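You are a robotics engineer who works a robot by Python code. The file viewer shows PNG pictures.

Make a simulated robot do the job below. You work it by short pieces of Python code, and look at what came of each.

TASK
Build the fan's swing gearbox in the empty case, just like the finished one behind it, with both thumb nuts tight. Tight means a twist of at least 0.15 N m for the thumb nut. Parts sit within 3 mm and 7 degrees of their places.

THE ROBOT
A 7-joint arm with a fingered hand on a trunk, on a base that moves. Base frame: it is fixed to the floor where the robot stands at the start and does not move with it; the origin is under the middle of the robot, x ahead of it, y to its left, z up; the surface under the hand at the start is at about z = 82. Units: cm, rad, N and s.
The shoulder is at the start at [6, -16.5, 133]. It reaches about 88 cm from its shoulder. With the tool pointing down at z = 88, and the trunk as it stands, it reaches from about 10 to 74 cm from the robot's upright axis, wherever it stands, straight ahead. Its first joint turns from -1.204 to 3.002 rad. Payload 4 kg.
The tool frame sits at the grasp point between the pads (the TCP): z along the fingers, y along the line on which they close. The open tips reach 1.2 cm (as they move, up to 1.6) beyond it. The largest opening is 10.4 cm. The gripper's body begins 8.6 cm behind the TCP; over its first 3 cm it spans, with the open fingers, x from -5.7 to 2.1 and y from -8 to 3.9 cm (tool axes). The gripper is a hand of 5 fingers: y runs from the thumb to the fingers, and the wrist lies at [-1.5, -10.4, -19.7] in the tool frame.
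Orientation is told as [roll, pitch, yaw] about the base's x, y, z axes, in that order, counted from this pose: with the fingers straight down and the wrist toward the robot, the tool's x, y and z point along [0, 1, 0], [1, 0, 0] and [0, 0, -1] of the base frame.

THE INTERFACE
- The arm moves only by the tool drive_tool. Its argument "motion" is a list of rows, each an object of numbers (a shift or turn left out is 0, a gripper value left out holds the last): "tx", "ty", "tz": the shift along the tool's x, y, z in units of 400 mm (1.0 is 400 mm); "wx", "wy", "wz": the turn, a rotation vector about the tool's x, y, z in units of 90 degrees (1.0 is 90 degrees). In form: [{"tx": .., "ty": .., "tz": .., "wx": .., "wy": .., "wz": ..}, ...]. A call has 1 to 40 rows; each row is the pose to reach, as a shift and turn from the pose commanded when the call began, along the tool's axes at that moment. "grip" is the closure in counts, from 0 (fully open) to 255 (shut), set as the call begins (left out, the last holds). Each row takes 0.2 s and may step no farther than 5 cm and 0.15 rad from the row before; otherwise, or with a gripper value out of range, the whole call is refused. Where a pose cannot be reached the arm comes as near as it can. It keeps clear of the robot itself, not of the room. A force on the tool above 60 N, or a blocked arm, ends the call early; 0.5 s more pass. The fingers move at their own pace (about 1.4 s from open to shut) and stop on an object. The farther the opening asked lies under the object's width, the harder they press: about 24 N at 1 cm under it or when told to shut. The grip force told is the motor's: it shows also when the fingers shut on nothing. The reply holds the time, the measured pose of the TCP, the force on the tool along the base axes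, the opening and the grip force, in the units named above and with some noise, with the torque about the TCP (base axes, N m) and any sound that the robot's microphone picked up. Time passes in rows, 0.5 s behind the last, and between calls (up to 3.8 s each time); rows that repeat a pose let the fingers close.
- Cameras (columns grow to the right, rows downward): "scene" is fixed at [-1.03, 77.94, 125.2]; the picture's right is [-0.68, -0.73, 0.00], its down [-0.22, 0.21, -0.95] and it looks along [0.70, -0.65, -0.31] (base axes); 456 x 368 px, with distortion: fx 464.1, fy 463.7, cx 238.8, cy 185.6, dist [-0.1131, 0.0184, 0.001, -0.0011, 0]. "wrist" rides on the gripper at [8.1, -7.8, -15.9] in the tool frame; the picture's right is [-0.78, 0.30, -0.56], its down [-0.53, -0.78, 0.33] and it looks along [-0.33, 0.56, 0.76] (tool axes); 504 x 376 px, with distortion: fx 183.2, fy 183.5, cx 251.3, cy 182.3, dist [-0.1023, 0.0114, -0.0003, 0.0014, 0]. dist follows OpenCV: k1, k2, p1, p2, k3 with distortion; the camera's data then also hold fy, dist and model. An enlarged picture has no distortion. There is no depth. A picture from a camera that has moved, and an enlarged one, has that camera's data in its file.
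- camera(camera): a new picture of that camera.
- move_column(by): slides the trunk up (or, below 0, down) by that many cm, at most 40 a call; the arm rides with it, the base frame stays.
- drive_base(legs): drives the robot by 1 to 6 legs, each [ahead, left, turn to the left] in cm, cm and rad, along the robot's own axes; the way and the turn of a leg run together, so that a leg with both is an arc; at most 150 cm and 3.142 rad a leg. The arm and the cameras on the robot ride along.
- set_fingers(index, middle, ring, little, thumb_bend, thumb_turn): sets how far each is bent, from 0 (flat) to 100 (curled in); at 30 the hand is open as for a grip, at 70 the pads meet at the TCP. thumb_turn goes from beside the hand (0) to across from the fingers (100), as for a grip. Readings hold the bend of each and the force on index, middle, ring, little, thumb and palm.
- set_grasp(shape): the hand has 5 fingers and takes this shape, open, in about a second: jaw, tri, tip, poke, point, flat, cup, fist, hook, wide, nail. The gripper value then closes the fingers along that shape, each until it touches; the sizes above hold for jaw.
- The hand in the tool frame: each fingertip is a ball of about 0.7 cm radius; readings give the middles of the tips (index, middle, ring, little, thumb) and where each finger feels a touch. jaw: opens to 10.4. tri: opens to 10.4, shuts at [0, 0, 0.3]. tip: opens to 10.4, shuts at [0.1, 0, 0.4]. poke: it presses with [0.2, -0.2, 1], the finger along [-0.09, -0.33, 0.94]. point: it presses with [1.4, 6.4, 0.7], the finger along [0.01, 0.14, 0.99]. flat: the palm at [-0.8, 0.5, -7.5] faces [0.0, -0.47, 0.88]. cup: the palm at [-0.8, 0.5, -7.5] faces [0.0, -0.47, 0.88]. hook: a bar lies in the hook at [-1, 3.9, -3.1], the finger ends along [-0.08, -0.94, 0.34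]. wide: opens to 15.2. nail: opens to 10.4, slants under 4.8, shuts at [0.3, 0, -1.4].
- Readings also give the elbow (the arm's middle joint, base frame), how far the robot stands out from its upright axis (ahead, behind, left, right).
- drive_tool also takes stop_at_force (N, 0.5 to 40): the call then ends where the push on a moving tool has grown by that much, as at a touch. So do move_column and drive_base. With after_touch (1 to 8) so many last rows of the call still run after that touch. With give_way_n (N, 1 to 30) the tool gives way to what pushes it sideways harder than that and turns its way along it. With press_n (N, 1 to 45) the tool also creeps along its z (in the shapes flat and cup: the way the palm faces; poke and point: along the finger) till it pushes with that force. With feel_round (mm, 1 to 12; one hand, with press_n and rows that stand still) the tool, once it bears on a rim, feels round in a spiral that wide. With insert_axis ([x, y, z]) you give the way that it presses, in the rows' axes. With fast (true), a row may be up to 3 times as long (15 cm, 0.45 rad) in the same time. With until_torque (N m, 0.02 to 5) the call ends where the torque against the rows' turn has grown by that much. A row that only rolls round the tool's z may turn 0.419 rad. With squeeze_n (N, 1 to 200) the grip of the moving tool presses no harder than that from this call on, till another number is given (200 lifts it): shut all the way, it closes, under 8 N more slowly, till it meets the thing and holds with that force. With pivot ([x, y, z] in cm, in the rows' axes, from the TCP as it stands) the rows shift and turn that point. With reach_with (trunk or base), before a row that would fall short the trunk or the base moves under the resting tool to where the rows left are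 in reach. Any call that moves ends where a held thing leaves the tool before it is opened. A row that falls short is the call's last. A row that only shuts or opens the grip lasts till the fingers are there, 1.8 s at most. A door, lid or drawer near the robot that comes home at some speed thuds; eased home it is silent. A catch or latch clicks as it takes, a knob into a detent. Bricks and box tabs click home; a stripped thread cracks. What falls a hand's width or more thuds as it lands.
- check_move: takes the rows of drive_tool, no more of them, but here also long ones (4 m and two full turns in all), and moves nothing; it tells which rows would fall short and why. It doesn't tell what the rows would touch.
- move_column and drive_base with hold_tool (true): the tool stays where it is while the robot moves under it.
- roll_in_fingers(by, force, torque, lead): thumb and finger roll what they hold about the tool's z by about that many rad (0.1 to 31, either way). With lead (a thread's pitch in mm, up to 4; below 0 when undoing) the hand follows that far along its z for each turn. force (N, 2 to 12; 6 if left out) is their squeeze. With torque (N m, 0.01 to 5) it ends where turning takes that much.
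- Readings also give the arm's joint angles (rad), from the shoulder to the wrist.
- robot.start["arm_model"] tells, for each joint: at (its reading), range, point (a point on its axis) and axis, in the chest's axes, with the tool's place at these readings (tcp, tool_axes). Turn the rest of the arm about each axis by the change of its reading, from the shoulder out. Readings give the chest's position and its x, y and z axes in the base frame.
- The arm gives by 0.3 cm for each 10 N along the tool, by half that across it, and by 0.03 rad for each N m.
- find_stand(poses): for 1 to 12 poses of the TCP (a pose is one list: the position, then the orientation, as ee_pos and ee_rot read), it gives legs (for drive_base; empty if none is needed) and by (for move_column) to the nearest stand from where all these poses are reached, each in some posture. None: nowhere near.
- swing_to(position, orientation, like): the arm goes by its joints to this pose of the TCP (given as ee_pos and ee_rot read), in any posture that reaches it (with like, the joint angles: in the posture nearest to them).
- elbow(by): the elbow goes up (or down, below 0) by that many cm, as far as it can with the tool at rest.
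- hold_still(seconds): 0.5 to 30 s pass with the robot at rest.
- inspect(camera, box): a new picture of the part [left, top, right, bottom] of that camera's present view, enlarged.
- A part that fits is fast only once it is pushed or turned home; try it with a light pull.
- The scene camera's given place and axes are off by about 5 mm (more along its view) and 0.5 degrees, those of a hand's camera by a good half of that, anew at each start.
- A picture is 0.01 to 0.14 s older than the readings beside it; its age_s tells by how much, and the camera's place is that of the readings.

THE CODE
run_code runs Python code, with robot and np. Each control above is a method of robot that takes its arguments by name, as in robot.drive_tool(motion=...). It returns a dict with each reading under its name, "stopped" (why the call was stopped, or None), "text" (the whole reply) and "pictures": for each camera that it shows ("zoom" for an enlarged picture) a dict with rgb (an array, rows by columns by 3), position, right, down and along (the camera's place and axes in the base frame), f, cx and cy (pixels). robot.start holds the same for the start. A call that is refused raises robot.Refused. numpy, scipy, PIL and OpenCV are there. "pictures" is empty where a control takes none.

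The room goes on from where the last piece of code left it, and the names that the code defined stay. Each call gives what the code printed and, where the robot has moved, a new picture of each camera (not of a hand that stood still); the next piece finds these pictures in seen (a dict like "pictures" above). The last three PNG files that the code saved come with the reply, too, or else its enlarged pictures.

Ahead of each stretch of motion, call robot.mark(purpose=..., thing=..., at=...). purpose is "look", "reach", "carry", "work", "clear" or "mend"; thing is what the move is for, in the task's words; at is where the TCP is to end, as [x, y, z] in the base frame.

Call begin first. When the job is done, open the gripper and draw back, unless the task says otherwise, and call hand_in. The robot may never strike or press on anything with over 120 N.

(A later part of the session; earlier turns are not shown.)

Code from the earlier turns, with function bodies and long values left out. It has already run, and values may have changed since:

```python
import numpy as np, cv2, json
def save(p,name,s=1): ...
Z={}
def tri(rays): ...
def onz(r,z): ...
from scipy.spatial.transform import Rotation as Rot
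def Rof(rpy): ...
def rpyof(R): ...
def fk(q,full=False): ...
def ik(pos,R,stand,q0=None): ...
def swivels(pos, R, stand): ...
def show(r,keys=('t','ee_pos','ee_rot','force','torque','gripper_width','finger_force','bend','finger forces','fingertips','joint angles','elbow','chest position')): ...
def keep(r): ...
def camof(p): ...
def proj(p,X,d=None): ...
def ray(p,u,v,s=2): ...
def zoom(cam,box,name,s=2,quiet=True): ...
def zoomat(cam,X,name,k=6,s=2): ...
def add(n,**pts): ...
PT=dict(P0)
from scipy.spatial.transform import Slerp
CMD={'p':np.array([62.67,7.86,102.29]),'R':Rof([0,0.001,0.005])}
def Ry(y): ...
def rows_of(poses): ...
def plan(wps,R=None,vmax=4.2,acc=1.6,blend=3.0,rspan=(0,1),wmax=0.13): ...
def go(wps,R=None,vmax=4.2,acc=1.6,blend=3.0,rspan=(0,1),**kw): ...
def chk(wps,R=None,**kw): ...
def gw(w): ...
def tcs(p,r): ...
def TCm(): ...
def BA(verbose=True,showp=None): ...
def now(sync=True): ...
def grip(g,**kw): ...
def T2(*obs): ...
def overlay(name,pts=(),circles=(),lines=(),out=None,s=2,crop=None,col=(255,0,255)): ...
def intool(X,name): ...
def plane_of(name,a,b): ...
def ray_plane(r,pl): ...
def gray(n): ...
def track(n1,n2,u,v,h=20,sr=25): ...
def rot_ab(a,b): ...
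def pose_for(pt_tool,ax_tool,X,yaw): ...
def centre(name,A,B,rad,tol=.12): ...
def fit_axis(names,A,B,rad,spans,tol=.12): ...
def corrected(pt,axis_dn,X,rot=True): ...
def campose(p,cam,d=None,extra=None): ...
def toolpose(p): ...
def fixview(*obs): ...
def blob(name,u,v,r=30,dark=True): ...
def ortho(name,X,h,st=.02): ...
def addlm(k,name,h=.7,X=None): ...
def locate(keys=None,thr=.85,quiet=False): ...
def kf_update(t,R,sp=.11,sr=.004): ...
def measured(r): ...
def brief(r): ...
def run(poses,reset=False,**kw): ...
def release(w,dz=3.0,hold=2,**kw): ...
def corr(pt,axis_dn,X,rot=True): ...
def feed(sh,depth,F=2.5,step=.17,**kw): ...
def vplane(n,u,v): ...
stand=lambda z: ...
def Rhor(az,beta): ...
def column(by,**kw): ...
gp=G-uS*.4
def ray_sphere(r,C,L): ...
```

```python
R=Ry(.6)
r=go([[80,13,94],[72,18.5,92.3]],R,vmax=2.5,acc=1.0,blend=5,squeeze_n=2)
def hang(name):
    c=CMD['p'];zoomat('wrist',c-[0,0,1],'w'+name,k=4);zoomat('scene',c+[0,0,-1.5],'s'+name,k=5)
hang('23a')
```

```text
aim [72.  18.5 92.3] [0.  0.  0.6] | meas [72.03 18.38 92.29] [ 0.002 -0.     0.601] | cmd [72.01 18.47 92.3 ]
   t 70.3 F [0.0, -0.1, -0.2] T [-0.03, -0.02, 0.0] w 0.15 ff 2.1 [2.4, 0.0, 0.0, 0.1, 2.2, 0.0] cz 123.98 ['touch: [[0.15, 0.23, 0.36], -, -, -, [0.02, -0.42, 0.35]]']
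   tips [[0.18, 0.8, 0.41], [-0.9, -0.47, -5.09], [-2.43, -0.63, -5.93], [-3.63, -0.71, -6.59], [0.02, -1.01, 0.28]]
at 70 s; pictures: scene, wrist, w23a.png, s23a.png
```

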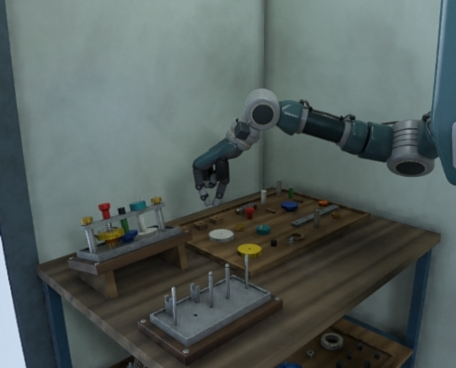

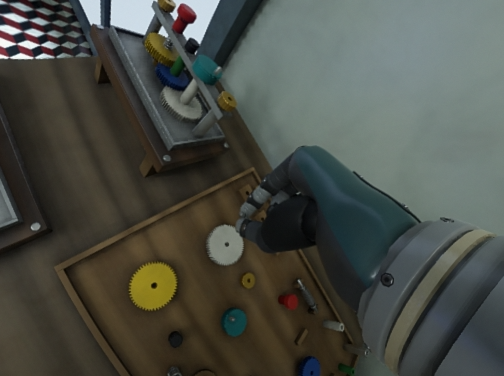

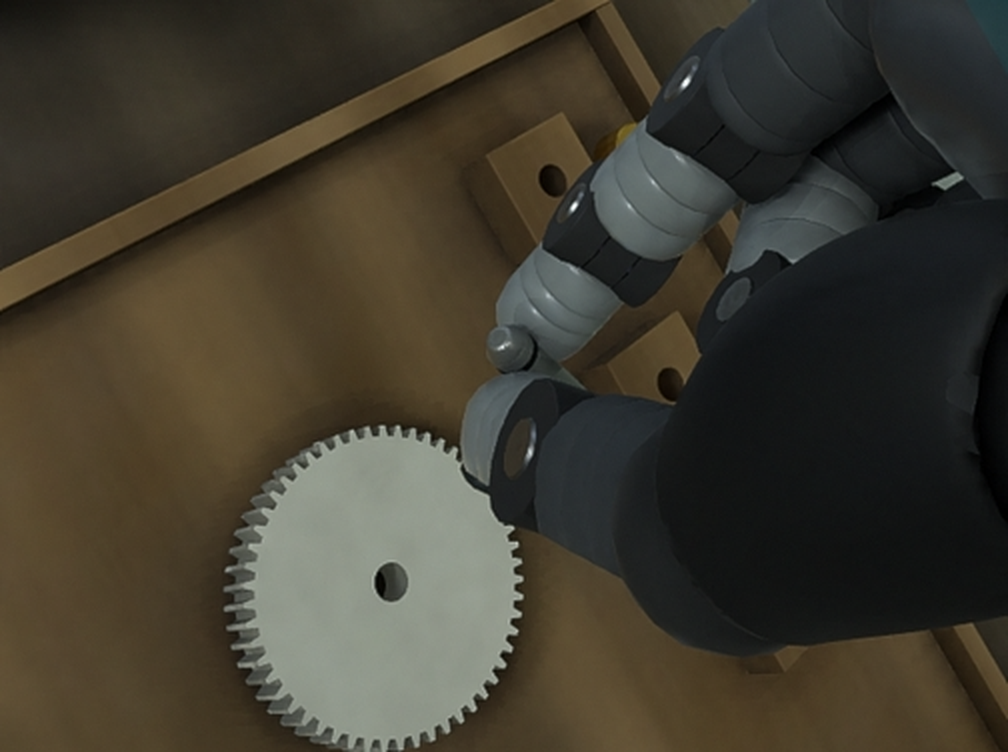

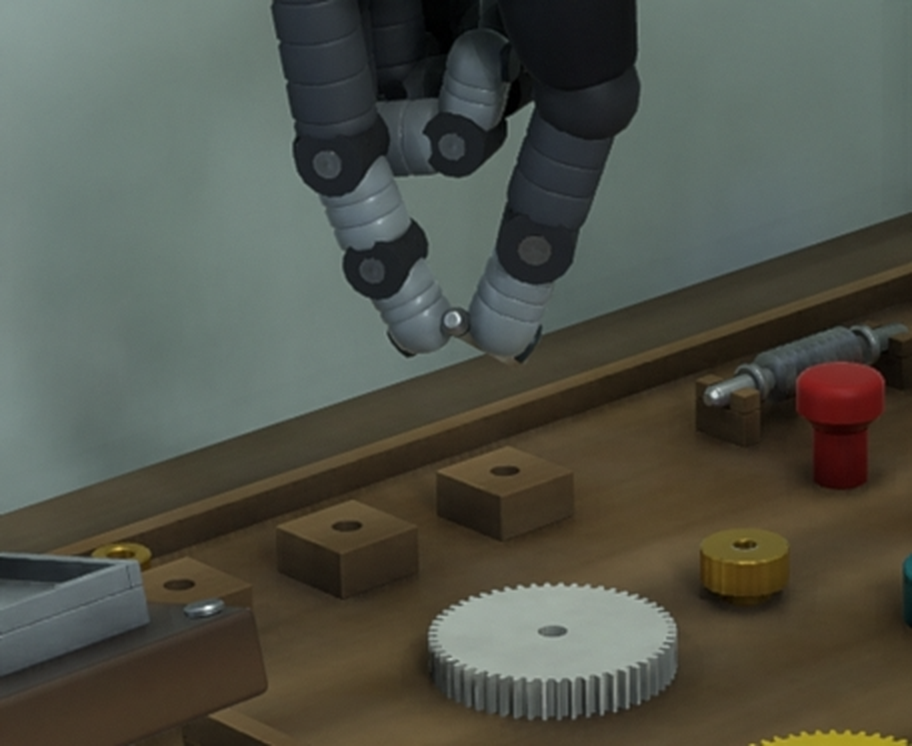

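```python
r=keep(robot.hold_still(seconds=8));brief(r)
hang('24a')
```

```text
t 78.3 F [-1.5, 0.8, 0.2] T [0.03, 0.02, 0.0] w 0.15 ff 2.0 [2.3, 0.0, 0.1, 0.0, 2.4, 0.0] cz 123.98 ['mean force: [-0.03, -0.06, -0.12]', 'touch: [[0.11, 0.2, 0.41], -, -, -, [0.05, -0.36, 0.42]]']
   tips [[0.18, 0.8, 0.41], [-0.9, -0.47, -5.09], [-2.43, -0.63, -5.93], [-3.63, -0.71, -6.59], [0.02, -1.01, 0.28]]
at 78 s; pictures: scene, wrist, w24a.png, s24a.png
```

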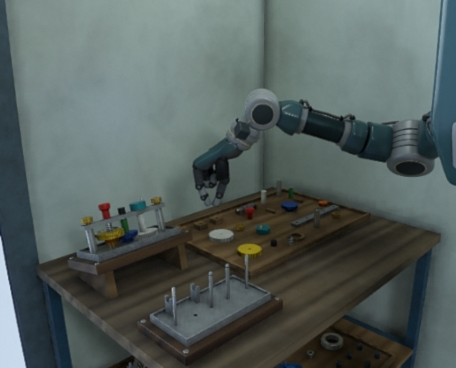

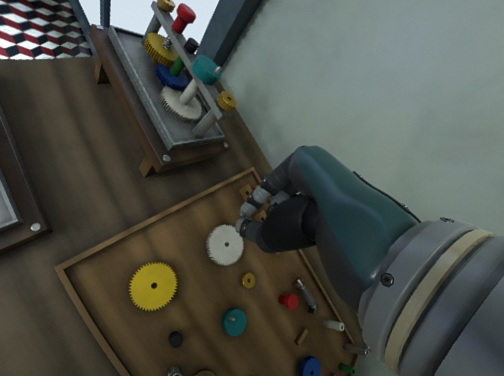

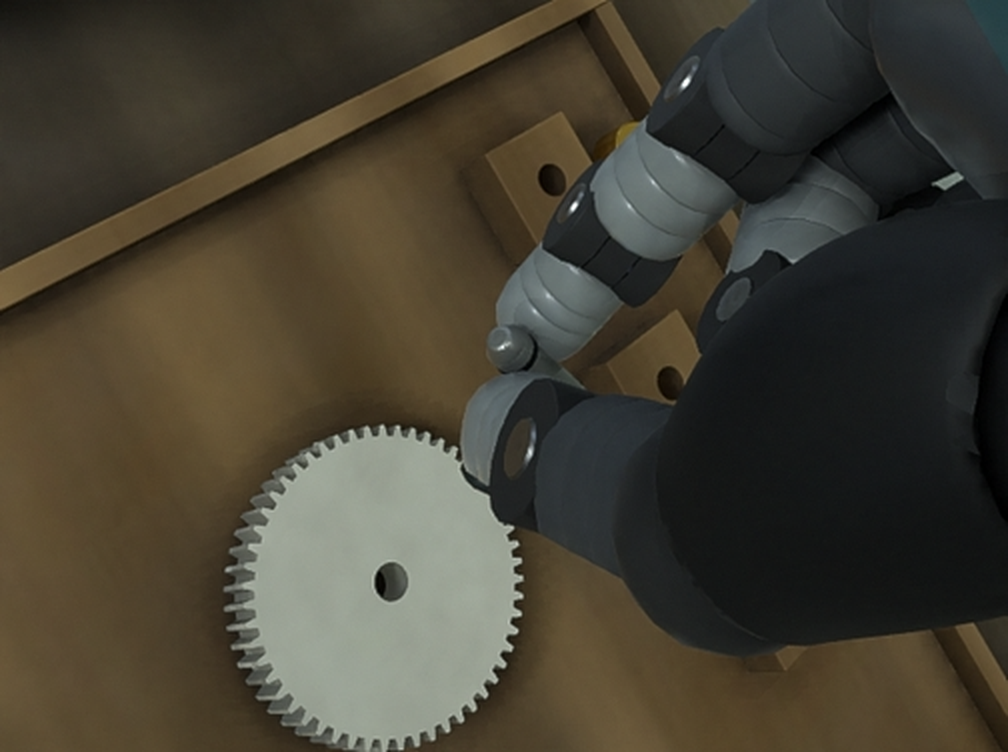

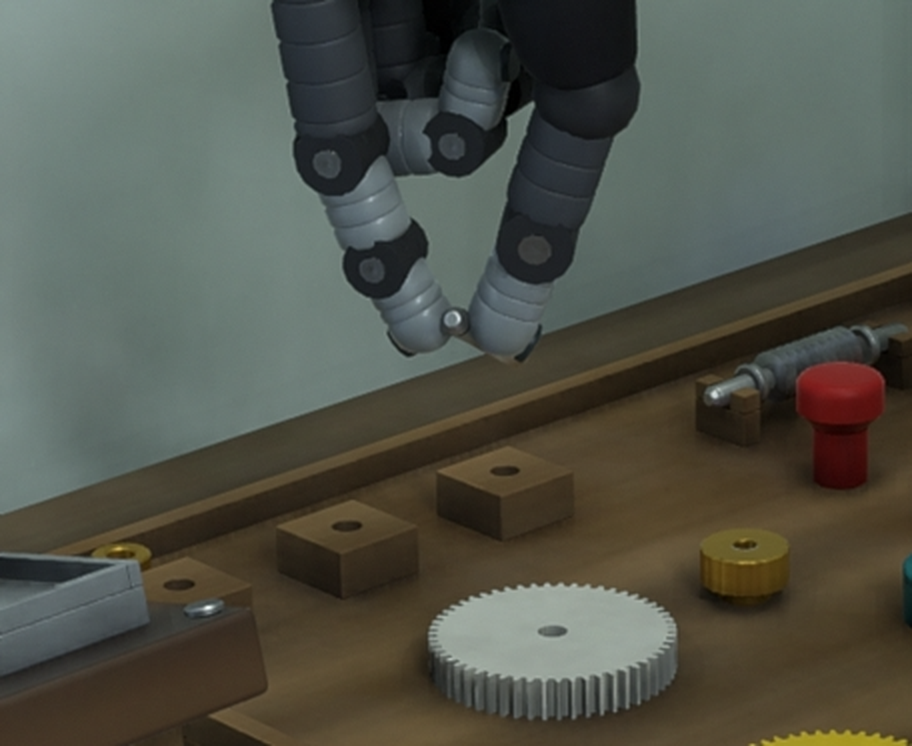

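```python
FL=PT['h1'][2]
def hand_tip(op=0):
    I=[((0.18,0.8+op,0.41),.6),((0.35,1.72+op*.8,-.75),.72),((0.6,2.6+op*.5,-3.0),.85),((1.2,3.0,-7.3),.95)]
    T=[((0.02,-1.0-op,0.28),.73),((0,-1.85-op*.8,-1.45),.85),((0,-2.9-op*.5,-4.6),1.0),((.3,-3,-9),1.6)]
    M=[((-.8,3,-8),.9),((-.8,2.7,-3.6),.85),((-.85,.2,-3.6),.75),((-.85,-.45,-5.1),.62)]
    Rg=[((-2.7,2.5,-8.3),.9),((-2.5,2.3,-4.3),.8),((-2.5,0,-4.4),.72),((-2.45,-.65,-5.9),.6)]
    L=[((-4.8,2,-9),1.),((-4.3,1.5,-5.5),.75),((-3.9,-.2,-5.5),.65),((-3.6,-.7,-6.6),.55)]
    return {'index':I,'thumb':T,'middle':M,'ring':Rg,'little':L}
def clearance(hand,p,R,obst):
    best=(9,None)
    for k,ch in hand.items():
        for (a,ra),(b,rb) in zip(ch[:-1],ch[1:]):
            t=np.linspace(0,1,12)[:,None];P=p+(np.array(a)*(1-t)+np.array(b)*t)@R.T;rr=ra*(1-t[:,0])+rb*t[:,0]
            for n,(c,rad,top) in obst.items():
                dr=np.linalg.norm(P[:,:2]-np.array(c)[:2],axis=1)-rad;dz=P[:,2]-top
                d=np.where((dr<0)&(dz<0),np.maximum(dr,dz),np.hypot(np.maximum(dr,0),np.maximum(dz,0)))-rr
                if d.min()<best[0]: best=(round(float(d.min()),2),k,n)
    return best
OBST={'h2':(PT['h2'],.29,FL+6.2),'h3':(PT['h3'],.29,FL+6.2),'sL':(PT['studLb'],.25,FL+6.5),'sR':(PT['studRb'],.25,FL+6.5),'fL':((52.4,43.2),.8,FL+3.3),'fR':((52.7,37.9),.8,FL+3.3)}
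for al in (55,62):
    a=np.radians(al);ax=np.array([-np.sin(a),0,np.cos(a)]);pt=np.array([.1,-.07,.37])+ax*6.18
    for psi in (-1.25,-1.1,-.95,-.8,-.5,0,.5,.8,1.1,1.3,1.5):
        p,R=pose_for(pt,ax,PT['h1']-[0,0,.8],psi);q,e=ik(p,R,stand(124),q0=np.array([.5,0,-1,1.8,0,-1.5,.5-psi]))
        print(al,psi,clearance(hand_tip(0),p,R,OBST),clearance(hand_tip(.35),p,R,OBST),round(e,1),q.round(2),(fk(q,True)[2][3]+[11.3,15.6,124]).round(0),(p+R@[-1.5,-10.4,-19.7]).round(0))
```

```text
55 -1.25 (0.26, 'index', 'h2') (0.02, 'index', 'h2') 0.4 [ 0.29 -0.35 -1.41  1.43 -0.92 -1.96  2.66] [26. 13. 94.] [ 30.  45. 100.]
55 -1.1 (0.07, 'index', 'h2') (-0.13, 'index', 'h2') 0.0 [-0.   -0.35 -1.2   1.54 -1.21 -1.61  2.43] [18. 13. 93.] [ 29.  42. 100.]
55 -0.95 (-0.01, 'index', 'h2') (-0.13, 'index', 'h2') 0.0 [-0.05 -0.28 -1.17  1.66 -1.18 -1.46  2.31] [16. 10. 92.] [ 29.  39. 100.]
55 -0.8 (0.04, 'index', 'h2') (-0.0, 'index', 'h2') 0.0 [-0.06 -0.21 -1.14  1.75 -1.08 -1.32  2.19] [16.  8. 91.] [ 30.  36. 100.]
55 -0.5 (0.16, 'middle', 'h2') (0.16, 'middle', 'h2') 0.0 [-0.06 -0.09 -1.05  1.9  -0.8  -1.08  1.91] [16.  4. 90.] [ 32.  30. 100.]
55 0 (-0.81, 'little', 'h3') (-0.81, 'little', 'h3') 0.0 [ 0.18  0.15 -1.    1.96 -0.05 -0.87  1.49] [24. -4. 91.] [ 39.  23. 100.]
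55 0.5 (0.03, 'thumb', 'h2') (0.17, 'thumb', 'h2') 0.0 [ 0.6   0.31 -1.19  1.78  0.85 -0.62  0.98] [36. -9. 97.] [ 49.  20. 100.]
55 0.8 (-0.37, 'thumb', 'h2') (-0.39, 'thumb', 'h2') 0.0 [ 0.7   0.25 -1.17  1.57  1.44 -0.74  0.36] [39. -7. 99.] [ 55.  21. 100.]
55 1.1 (-0.09, 'thumb', 'h2') (-0.32, 'thumb', 'h2') 0.0 [ 0.75  0.11 -1.08  1.31  1.68 -1.07 -0.03] [ 41.  -3. 100.] [ 60.  23. 100.]
55 1.3 (0.32, 'thumb', 'h2') (0.06, 'thumb', 'h2') 0.0 [ 0.79 -0.02 -1.02  1.1   1.71 -1.3  -0.22] [ 42.   2. 101.] [ 63.  26. 100.]
55 1.5 (0.75, 'thumb', 'h2') (0.51, 'thumb', 'h2') 0.0 [ 0.84 -0.18 -0.91  0.84  1.64 -1.54 -0.41] [ 43.   7. 103.] [ 66.  29. 100.]
62 -1.25 (0.25, 'index', 'h2') (0.01, 'index', 'h2') 0.0 [ 0.23 -0.35 -1.4   1.39 -1.05 -1.89  2.74] [25. 13. 94.] [29. 44. 98.]
62 -1.1 (-0.02, 'index', 'h2') (-0.23, 'index', 'h2') 0.0 [-0.03 -0.32 -1.2   1.52 -1.31 -1.53  2.56] [17. 12. 92.] [28. 41. 98.]
62 -0.95 (-0.19, 'index', 'h2') (-0.33, 'index', 'h2') 0.0 [-0.05 -0.24 -1.18  1.64 -1.25 -1.38  2.46] [16.  9. 91.] [28. 38. 98.]
62 -0.8 (-0.21, 'index', 'h2') (-0.24, 'index', 'h2') 0.0 [-0.07 -0.17 -1.15  1.74 -1.16 -1.23  2.35] [15.  7. 91.] [29. 35. 98.]
62 -0.5 (0.05, 'middle', 'h2') (0.05, 'middle', 'h2') 0.0 [-0.1  -0.06 -1.03  1.88 -0.87 -0.92  2.04] [15.  3. 90.] [32. 29. 98.]
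62 0 (-0.87, 'little', 'h3') (-0.87, 'little', 'h3') 0.0 [ 0.11  0.15 -0.95  1.93 -0.02 -0.69  1.47] [22. -4. 91.] [39. 22. 98.]
62 0.5 (-0.24, 'thumb', 'h2') (-0.06, 'thumb', 'h2') 0.0 [ 0.58  0.33 -1.19  1.73  1.03 -0.49  0.86] [ 36. -10.  97.] [49. 19. 98.]
62 0.8 (-0.64, 'thumb', 'h2') (-0.66, 'thumb', 'h2') 0.0 [ 0.64  0.23 -1.1   1.51  1.59 -0.76  0.23] [38. -7. 98.] [56. 20. 98.]
62 1.1 (-0.12, 'thumb', 'h2') (-0.38, 'thumb', 'h2') 0.0 [ 0.71  0.07 -1.02  1.22  1.76 -1.12 -0.09] [40. -2. 99.] [61. 23. 98.]
62 1.3 (0.35, 'thumb', 'h2') (0.1, 'thumb', 'h2') 0.0 [ 0.77 -0.07 -0.94  0.98  1.75 -1.37 -0.26] [ 41.   3. 100.] [64. 25. 98.]
62 1.5 (0.81, 'thumb', 'h2') (0.56, 'thumb', 'h2') 0.0 [ 0.83 -0.26 -0.76  0.67  1.57 -1.64 -0.45] [ 42.   9. 103.] [67. 29. 98.]
at 78 s; pictures: none, as the robot has not moved
```

```python
p=zoomat('scene',CMD['p']+[0,0,-.5],'s24b',k=16)
t,R=toolpose(Z['w24a']);fixview(('w24a','white',391,582),('w24a','sh1b',552,180));t,R=toolpose(Z['w24a'])
top,e=T2(('w24a',503,334),('s24a',453,319));tt=intool(top,'w24a');print('top',tt,e)
Bp=ray_sphere(ray(Z['s24a'],516,351),top,7.05)[1];bt=intool(Bp,'w24a');ax=(bt-tt)/np.linalg.norm(bt-tt);print(bt,ax,np.degrees(np.arccos(ax[2])),tt+ax*.9)
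overlay('s24b',circles=[(Bp-(R@ax)*.2,.29,R@ax),(top,.15,R@ax)])
```

```text
view 32 [0.0015, 0.0688, 0.0051, 0.002, -0.0004, 0.0007] res [-0.4, -0.1, 0.3, -0.2]
top [ 0.815 -0.097  0.064] [0.033 0.033]
[-5.554  0.31   3.058] [-0.903  0.058  0.425] 64.86424631131783 [ 0.002 -0.045  0.446]
at 78 s; pictures: s24b.png
```

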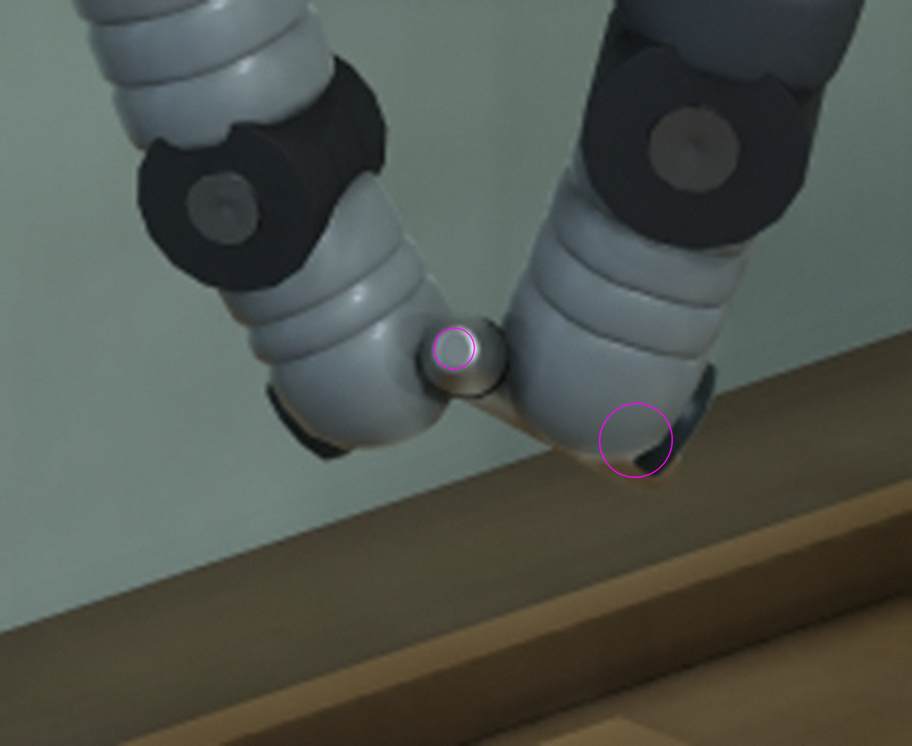

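```python
a=np.radians(61.5);ax=np.array([-np.sin(a),0.04,np.cos(a)]);ax/=np.linalg.norm(ax);pin=np.array([0.02,-.05,.44]);pt=pin+ax*6.17
def pose_lean(pt,ax,X,psi):
    R=Ry(psi)@rot_ab(ax,[0,0,1]);return np.array(X,float)-R@pt,R
tp,R=pose_lean(pt,ax,PT['sh2b']+[0,0,1.0],-.4);print(tp,R@ax,rpyof(R))
chk([tp+[0,0,1.8],tp],R,blend=1.5,rspan=(0,.85))
r=go([tp+[0,0,1.8],tp],R,blend=1.5,rspan=(0,.85));print(r['joint angles'],r['elbow'])
zoomat('wrist',CMD['p']-[0,0,2],'w25a',k=3.5);zoomat('scene',PT['sh2b']+[0,0,3.7],'s25a',k=7.5)
```

```text
[79.948 15.109 91.383] [ 0.  0. -1.] [ 1.073  0.04  -0.376]
every row is in reach
fingertips at the last pose, as now bent (base frame): [[80.9, 15.2, 91.3], [77.9, 10.7, 93.1], [77.2, 9.3, 92.0], [76.6, 8.3, 91.3], [79.2, 15.7, 91.3]]
aim [79.95 15.11 91.38] [ 1.073  0.04  -0.376] | meas [79.91 15.   91.34] [ 1.071  0.038 -0.381] | cmd [79.94 15.08 91.37]
   t 81.8 F [-0.6, 0.3, 0.8] T [-0.02, -0.02, -0.02] w 0.15 ff 1.9 [2.4, 0.1, 0.0, 0.0, 2.4, 0.0] cz 124.02 ['touch: [[0.15, 0.15, 0.43], -, -, -, [-0.02, -0.24, 0.34]]']
   tips [[0.18, 0.8, 0.41], [-0.9, -0.47, -5.09], [-2.43, -0.63, -5.93], [-3.63, -0.71, -6.59], [0.02, -1.01, 0.28]]
[0.457, 0.222, -0.363, 1.431, 0.602, -0.653, 1.021] [33.6, -7.59, 95.13]
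at 82 s; pictures: scene, wrist, w25a.png, s25a.png
```

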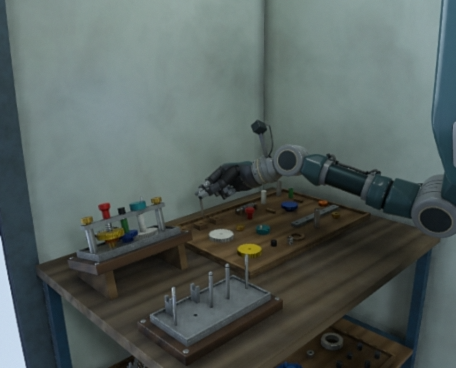

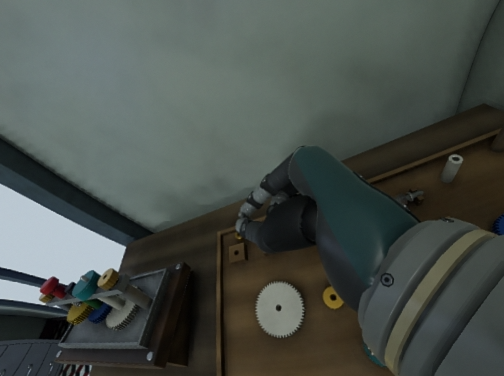

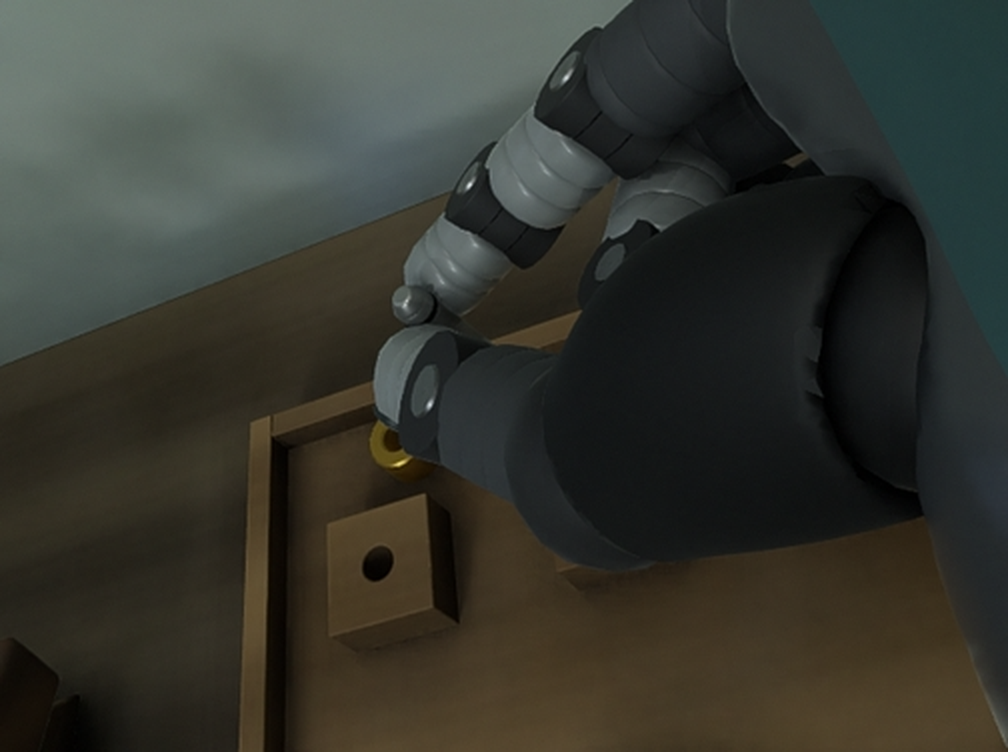

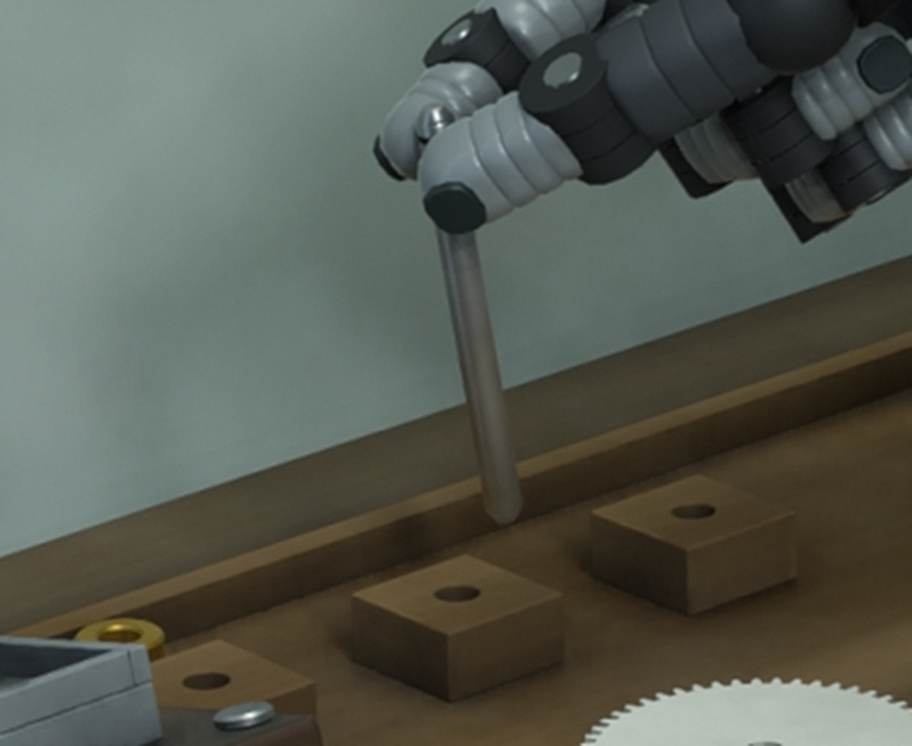

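```python
zoom('wrist',[245,270,360,350],'w25b');print(2*proj(Z['w25b'],PT['white']),2*proj(Z['w25b'],PT['nut1']))
hw=blob('w25b',*(2*proj(Z['w25b'],PT['white'])),22)[0];print(hw)
fixview(('w25a','sh1b',377,563),('w25b','white',*hw))
t,R=toolpose(Z['w25a']);print(t,rpyof(R))
top,e=T2(('w25a',403,296),('s25a',436,111));tt=intool(top,'w25a');print('top',top,tt,e)
for y in (.1,.22,.35,.5):
    Bp=ray_plane(ray(Z['s25a'],505,519),(t+R[:,1]*y,R[:,1]));bt=intool(Bp,'w25a');print(y,Bp,bt,np.linalg.norm(Bp-top),np.degrees(np.arccos((bt-tt)[2]/np.linalg.norm(bt-tt))))
print(PT['sh2b'])
zoomat('scene',PT['sh2b']+[0,0,1],'s25b',k=18)
```

```text
[272.687 291.787] [698.146 215.475]
[284.6, 309.8]
view 33 [0.129, 0.0666, 0.0494, 0.0022, -0.0035, -0.0006] res [-0.2, -0.1, -0.2, -0.3]
[79.982 15.06  91.363] [ 1.074  0.036 -0.381]
top [80.072 15.599 92.055] [ 0.859 -0.142  0.142] [0.01 0.01]
0.1 [79.723 14.741 85.168] [-5.635  0.1    2.607] 6.949788364411697 69.22644338699769
0.22 [79.82  14.665 85.119] [-5.689  0.22   2.598] 7.003030640958828 69.46844173227318
0.35 [79.926 14.584 85.067] [-5.749  0.35   2.589] 7.0630487777712165 69.73307594310154
0.5 [80.047 14.49  85.007] [-5.817  0.5    2.578] 7.135244771819452 70.04093471817447
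[80.04  15.499 84.023]
at 82 s; pictures: w25b.png, s25b.png
```

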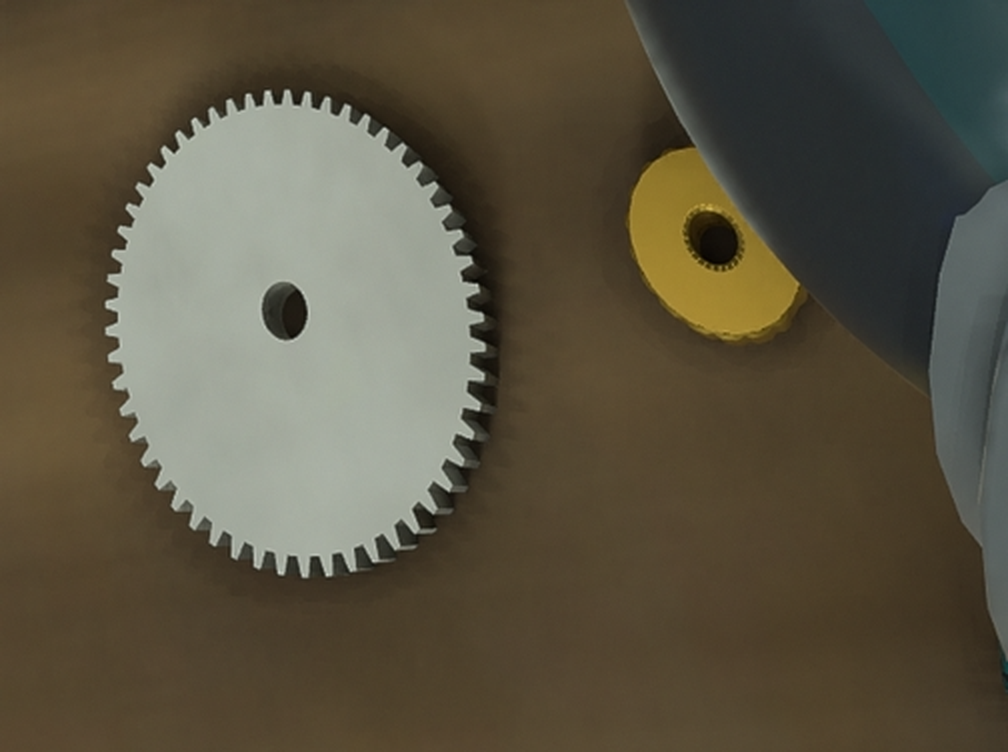

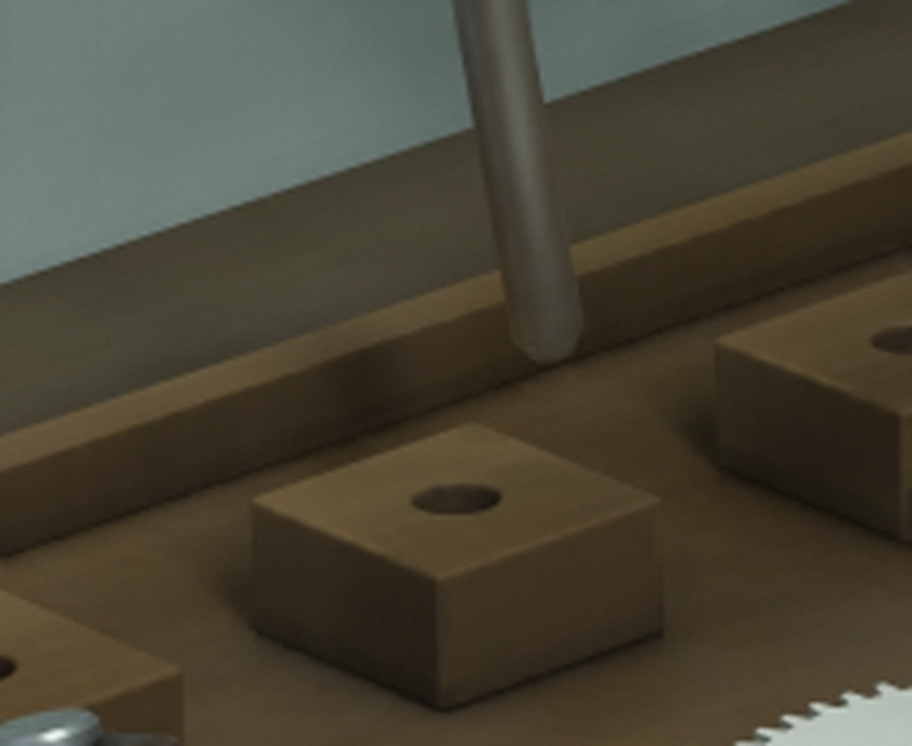

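```python
Bp=np.array([79.88,14.62,85.09])
tp,R=corr(Bp,Bp-top,PT['sh2b']+[0,0,.3])
r=run(plan([tp+[0,0,.35],tp],R,vmax=.6,acc=.4,blend=.3,wmax=.05,rspan=(0,.8)))
zoomat('scene',PT['sh2b']+[0,0,3.5],'s26a',k=7.5);zoomat('scene',PT['sh2b']+[0,0,1],'s26b',k=18);zoomat('wrist',CMD['p']-[0,0,2],'w26a',k=3.5)
overlay('s26b',circles=[(PT['sh2b']+[0,0,.3],.16),(PT['sh2b']+[0,0,.5],.29)])
```

```text
aim [79.93 15.08 90.61] [ 1.213  0.065 -0.369] | meas [79.94 15.13 90.65] [ 1.212  0.063 -0.369] | cmd [79.93 15.08 90.61]
   t 83.3 F [0.9, -0.5, 0.8] T [0.01, 0.03, -0.01] w 0.15 ff 2.0 [2.3, 0.0, 0.0, 0.1, 2.3, 0.0] cz 124.02 ['touch: [[0.08, 0.19, 0.42], -, -, -, [-0.04, -0.28, 0.44]]']
   tips [[0.18, 0.8, 0.41], [-0.9, -0.47, -5.09], [-2.43, -0.63, -5.93], [-3.63, -0.71, -6.59], [0.02, -1.01, 0.28]]
at 83 s; pictures: scene, wrist, s26a.png, w26a.png, s26b.png
```

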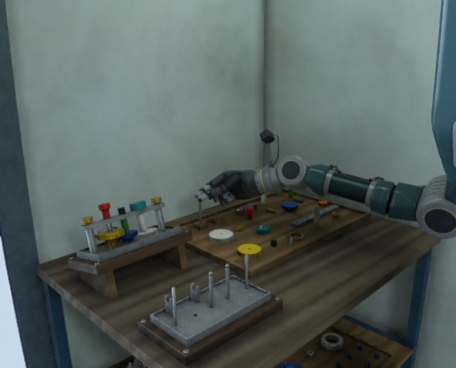

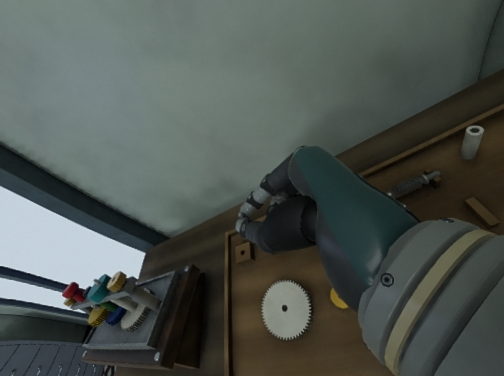

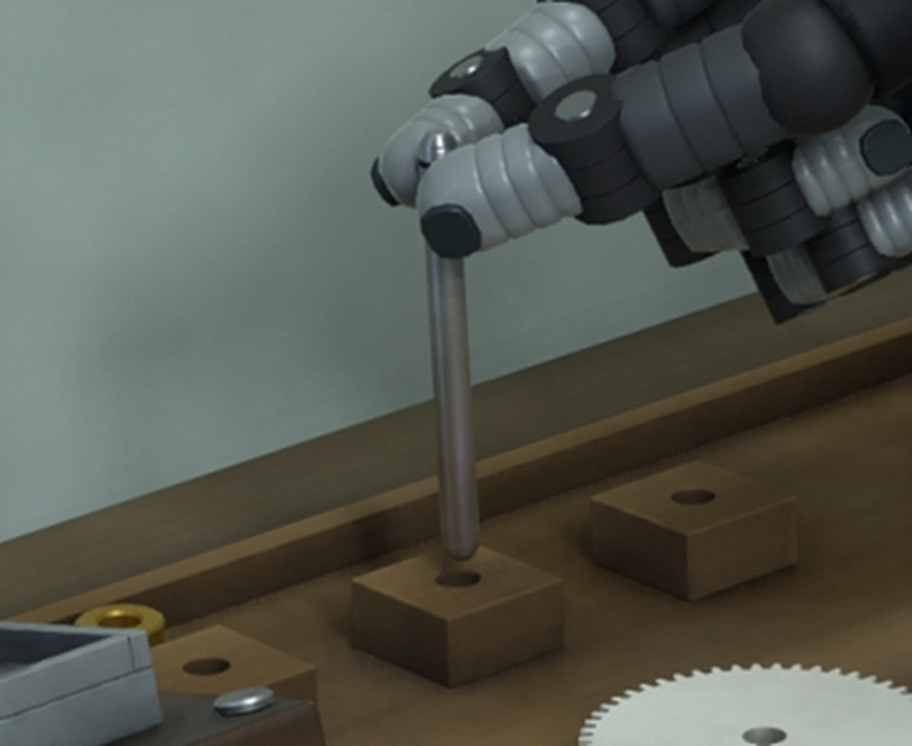

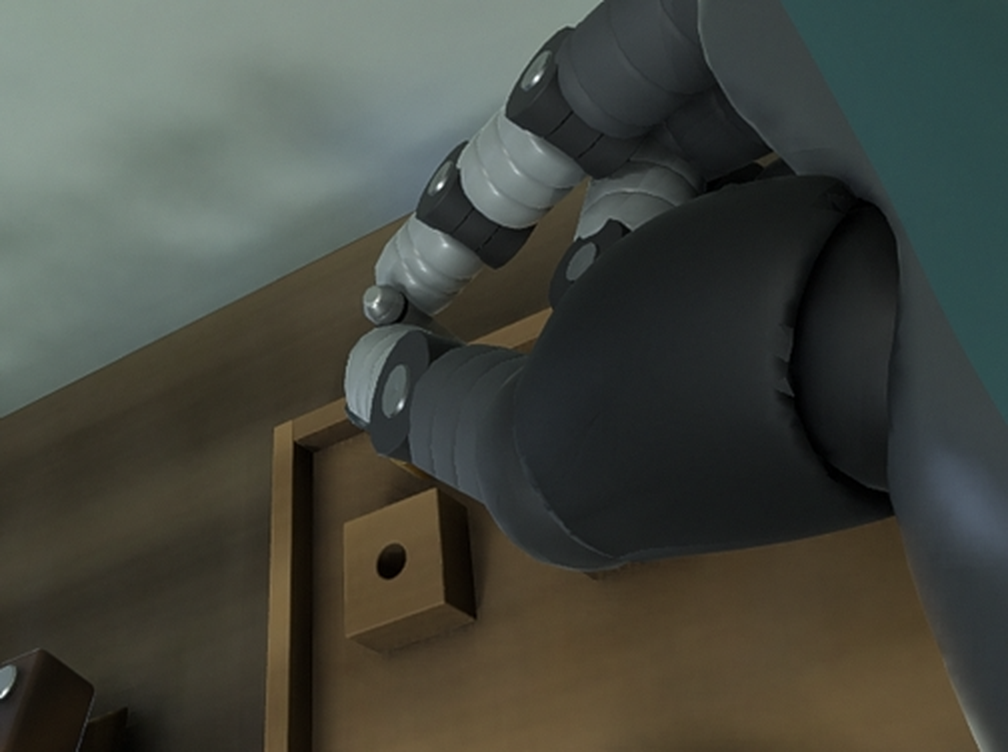

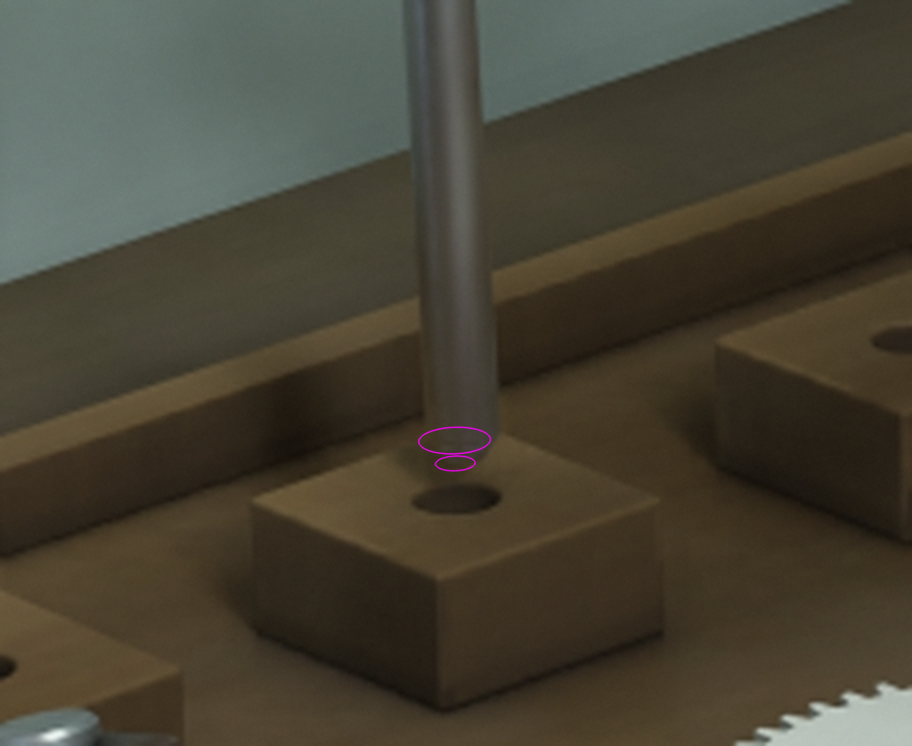

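```python
zoom('wrist',[245,270,360,350],'w26b',s=0);hw=blob('w26b',*(2*proj(Z['w26b'],PT['white'])+[10,15]),24)[0];print(hw,2*proj(Z['w26b'],PT['white']))
fixview(('w26a','sh1b',391,561),('w26b','white',*hw));t,R=toolpose(Z['w26a'])
top,e=T2(('w26a',373,297),('s26a',439,135));print('top',top,intool(top,'w26a'),e)
for y in (.2,.3,.4):
    Bp=ray_plane(ray(Z['s26b'],462,453),(t+R[:,1]*y,R[:,1]));print(y,Bp,np.linalg.norm(Bp-top))
Bp=ray_plane(ray(Z['s26b'],462,453),(t+R[:,1]*.3,R[:,1]));sh=(PT['sh2b']-Bp)*[1,1,0];print(sh)
assert np.linalg.norm(sh)<.25
r=feed(sh,1.8,F=1.8,step=.15)
zoomat('scene',PT['sh2b']+[0,0,3.5],'s27a',k=7.5)
```

```text
[331.7, 314.7] [334.291 300.794]
view 34 [0.0847, -0.0515, 0.016, -0.0007, -0.0024, -0.0009] res [-0.4, -0.2, 0.4, -0.2]
top [80.069 15.557 91.407] [ 0.894 -0.182  0.115] [0.002 0.002]
0.2 [79.99  15.466 84.419] 6.9882982882795375
0.3 [80.071 15.404 84.379] 7.029600614788825
0.4 [80.152 15.342 84.338] 7.072360330793851
[-0.031  0.095 -0.   ]
aim [79.9  15.18 88.81] [ 1.213  0.065 -0.369] | meas [79.85 15.21 89.02] [ 1.211  0.064 -0.37 ] | cmd [79.9  15.18 89.02]
   t 86.8 F [0.8, 0.0, 0.2] T [-0.01, -0.02, 0.01] w 0.14 ff 2.4 [2.3, 0.1, 0.1, 0.0, 2.3, 0.0] cz 124.01 ['touch: [[0.1, 0.27, 0.41], -, -, -, [0.11, -0.31, 0.38]]', "stopped in row 14: the force on the tool changed by as much as was asked; the commanded pose now lies on the row's line, as far along as the tool got"]
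   tips [[0.18, 0.8, 0.41], [-0.9, -0.47, -5.09], [-2.43, -0.63, -5.93], [-3.63, -0.71, -6.59], [0.02, -1.01, 0.28]]
at 87 s; pictures: scene, wrist, s27a.png
```

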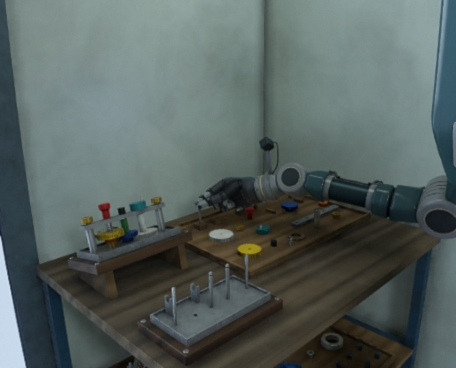

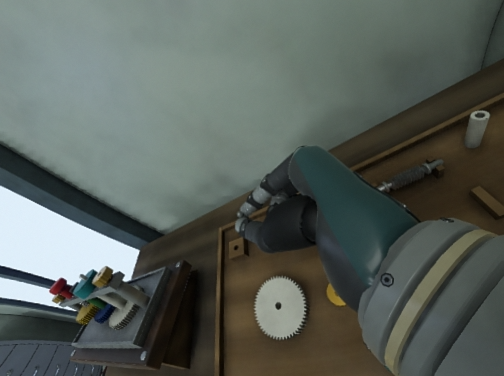

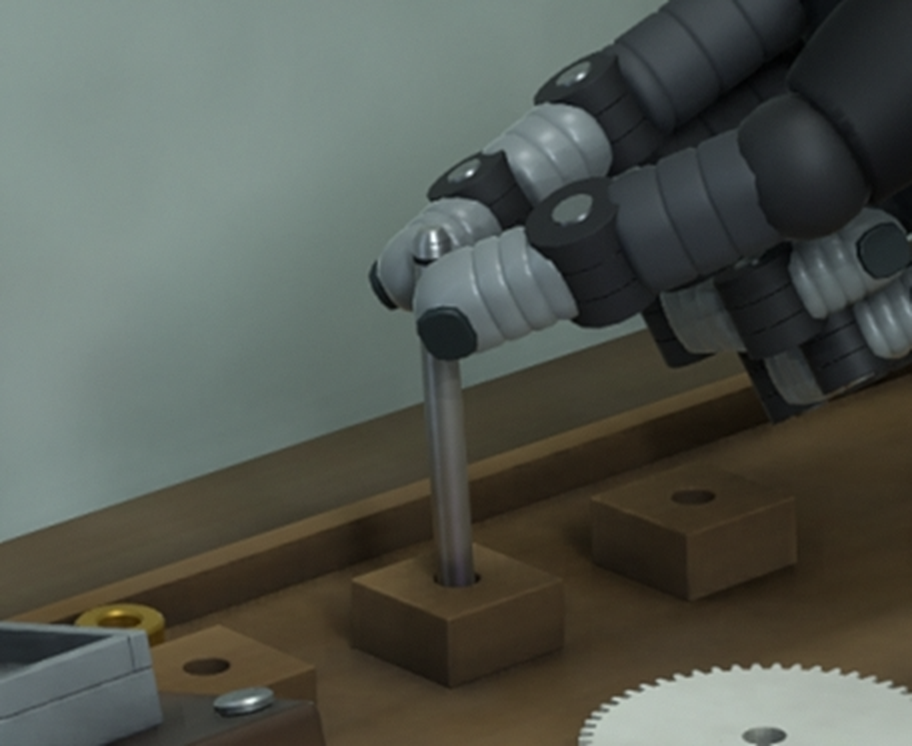

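```python
p0=CMD['p'].copy();R1=CMD['R']
r=run([(p0+[-.1,-.11,0.01],R1)])
p0=CMD['p'].copy();psi=.3;R2=Ry(psi);tgt=np.array([80.04,15.5,88.05])-R2@np.array([.1,-.12,0])
robot.mark(purpose='reach',thing='shaft',at=tgt.tolist())
n=13;k=np.arange(n)+.5;v=np.minimum(1,np.minimum(k,n-k)/2.2);s=np.cumsum(v)/v.sum()
sl=Slerp([0,1],Rot.from_matrix([R1,R2]))
ps=[(p0,R1)]*2+[(p0+(tgt-p0)*si+[0,0,.8*np.sin(np.pi*si)],sl(si).as_matrix()) for si in s]
print(max(abs(R[2,1]) for p,R in ps),max(np.linalg.norm(Rot.from_matrix(a[1]@b[1].T).as_rotvec()) for a,b in zip(ps[:-1],ps[1:])))
r=run(ps,grip=gw(3.0))
zoomat('wrist',tgt,'w28a',k=5);zoomat('scene',tgt,'s28a')
overlay('w28a',pts=[PT['sh2b']+[0,0,5.42],PT['sh2b']]);overlay('s28a',pts=[PT['sh2b']+[0,0,5.42],PT['sh2b']])
```

```text
aim [79.8  15.07 89.03] [ 1.213  0.065 -0.369] | meas [79.86 15.18 88.96] [ 1.212  0.063 -0.37 ] | cmd [79.8  15.07 89.03]
   t 87.3 F [0.1, -0.1, 0.4] T [-0.01, 0.0, 0.01] w 0.14 ff 1.9 [2.3, 0.0, 0.0, 0.0, 2.3, 0.0] cz 124.01 ['touch: [[0.08, 0.18, 0.39], -, -, -, [0.07, -0.32, 0.41]]']
   tips [[0.18, 0.8, 0.41], [-0.9, -0.47, -5.09], [-2.43, -0.63, -5.93], [-3.63, -0.71, -6.59], [0.02, -1.01, 0.28]]
0.07536231277865776 0.12807931870917863
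aim [80.18 15.44 88.05] [-0.   0.   0.3] | meas [80.17 15.44 88.22] [0.    0.002 0.303] | cmd [80.18 15.44 88.13]
   t 92.0 F [0.0, -0.1, -0.4] T [0.01, -0.01, -0.01] w 3.04 ff 0.1 [0.0, 0.0, 0.0, 0.1, 0.1, 0.1] cz 124.01 []
   tips [[-0.03, 2.22, 0.47], [-0.86, -0.44, -4.69], [-2.41, -0.72, -5.53], [-3.55, -0.79, -6.24], [0.05, -2.4, 0.4]]
at 92 s; pictures: scene, wrist, w28a.png, s28a.png
```

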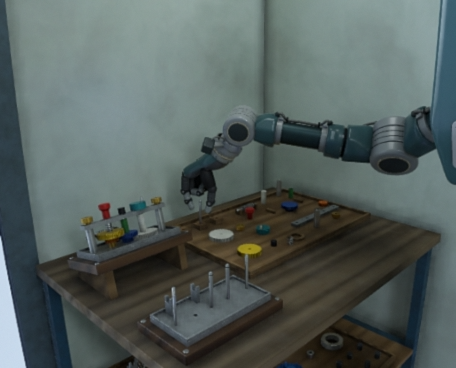

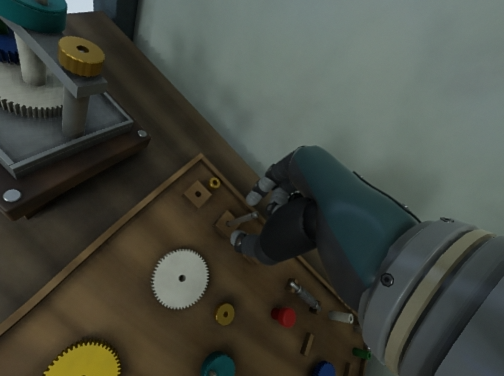

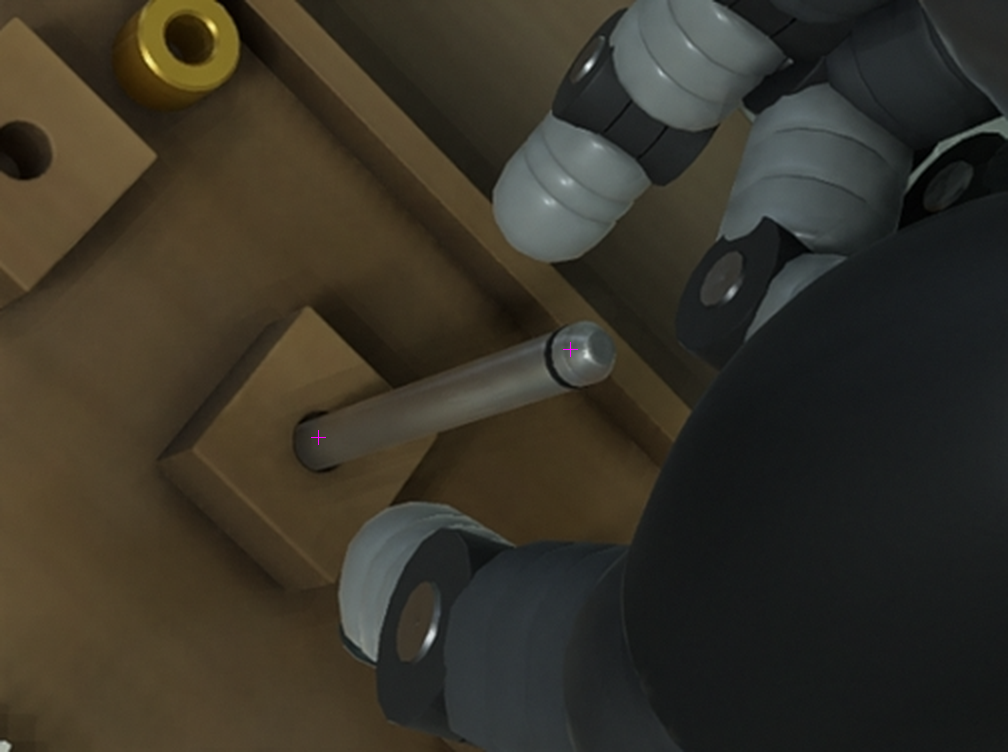

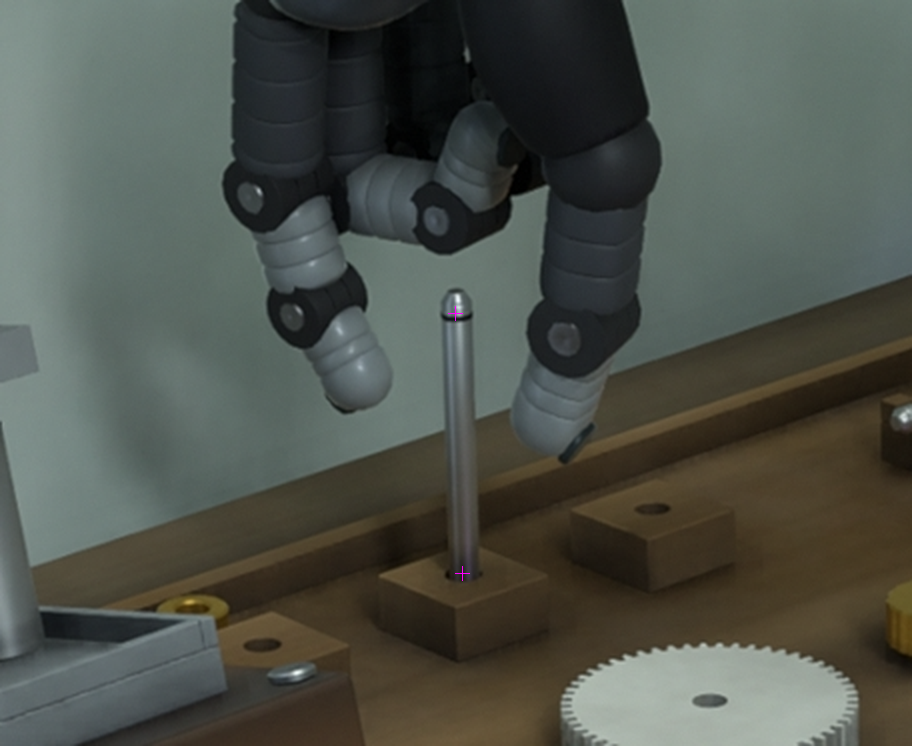

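```python
fixview(('w28a','sh2b',321,441),('w28a','bush',189,39))
g,e=T2(('w28a',572,356),('s28a',457,316));gt=intool(g,'w28a');print(g,e,gt,intool(PT['sh2b'],'w28a'))
if abs(gt[0]-.1)<.07 and abs(gt[1]+.1)<.2:
    r=grip(255,squeeze_n=3)
    zoomat('wrist',tgt,'w29a',k=6);zoomat('scene',tgt,'s29a')
```

```text
view 37 [0.0314, 0.0168, -0.0455, 0.0009, -0.0004, -0.001] res [-1.0, -0.5, 1.0, 0.5]
[80.04  15.458 89.39 ] [0.004 0.004] [-0.002 -0.168 -1.192] [ 0.029 -0.149  4.175]
at 92 s; pictures: none, as the robot has not moved
```

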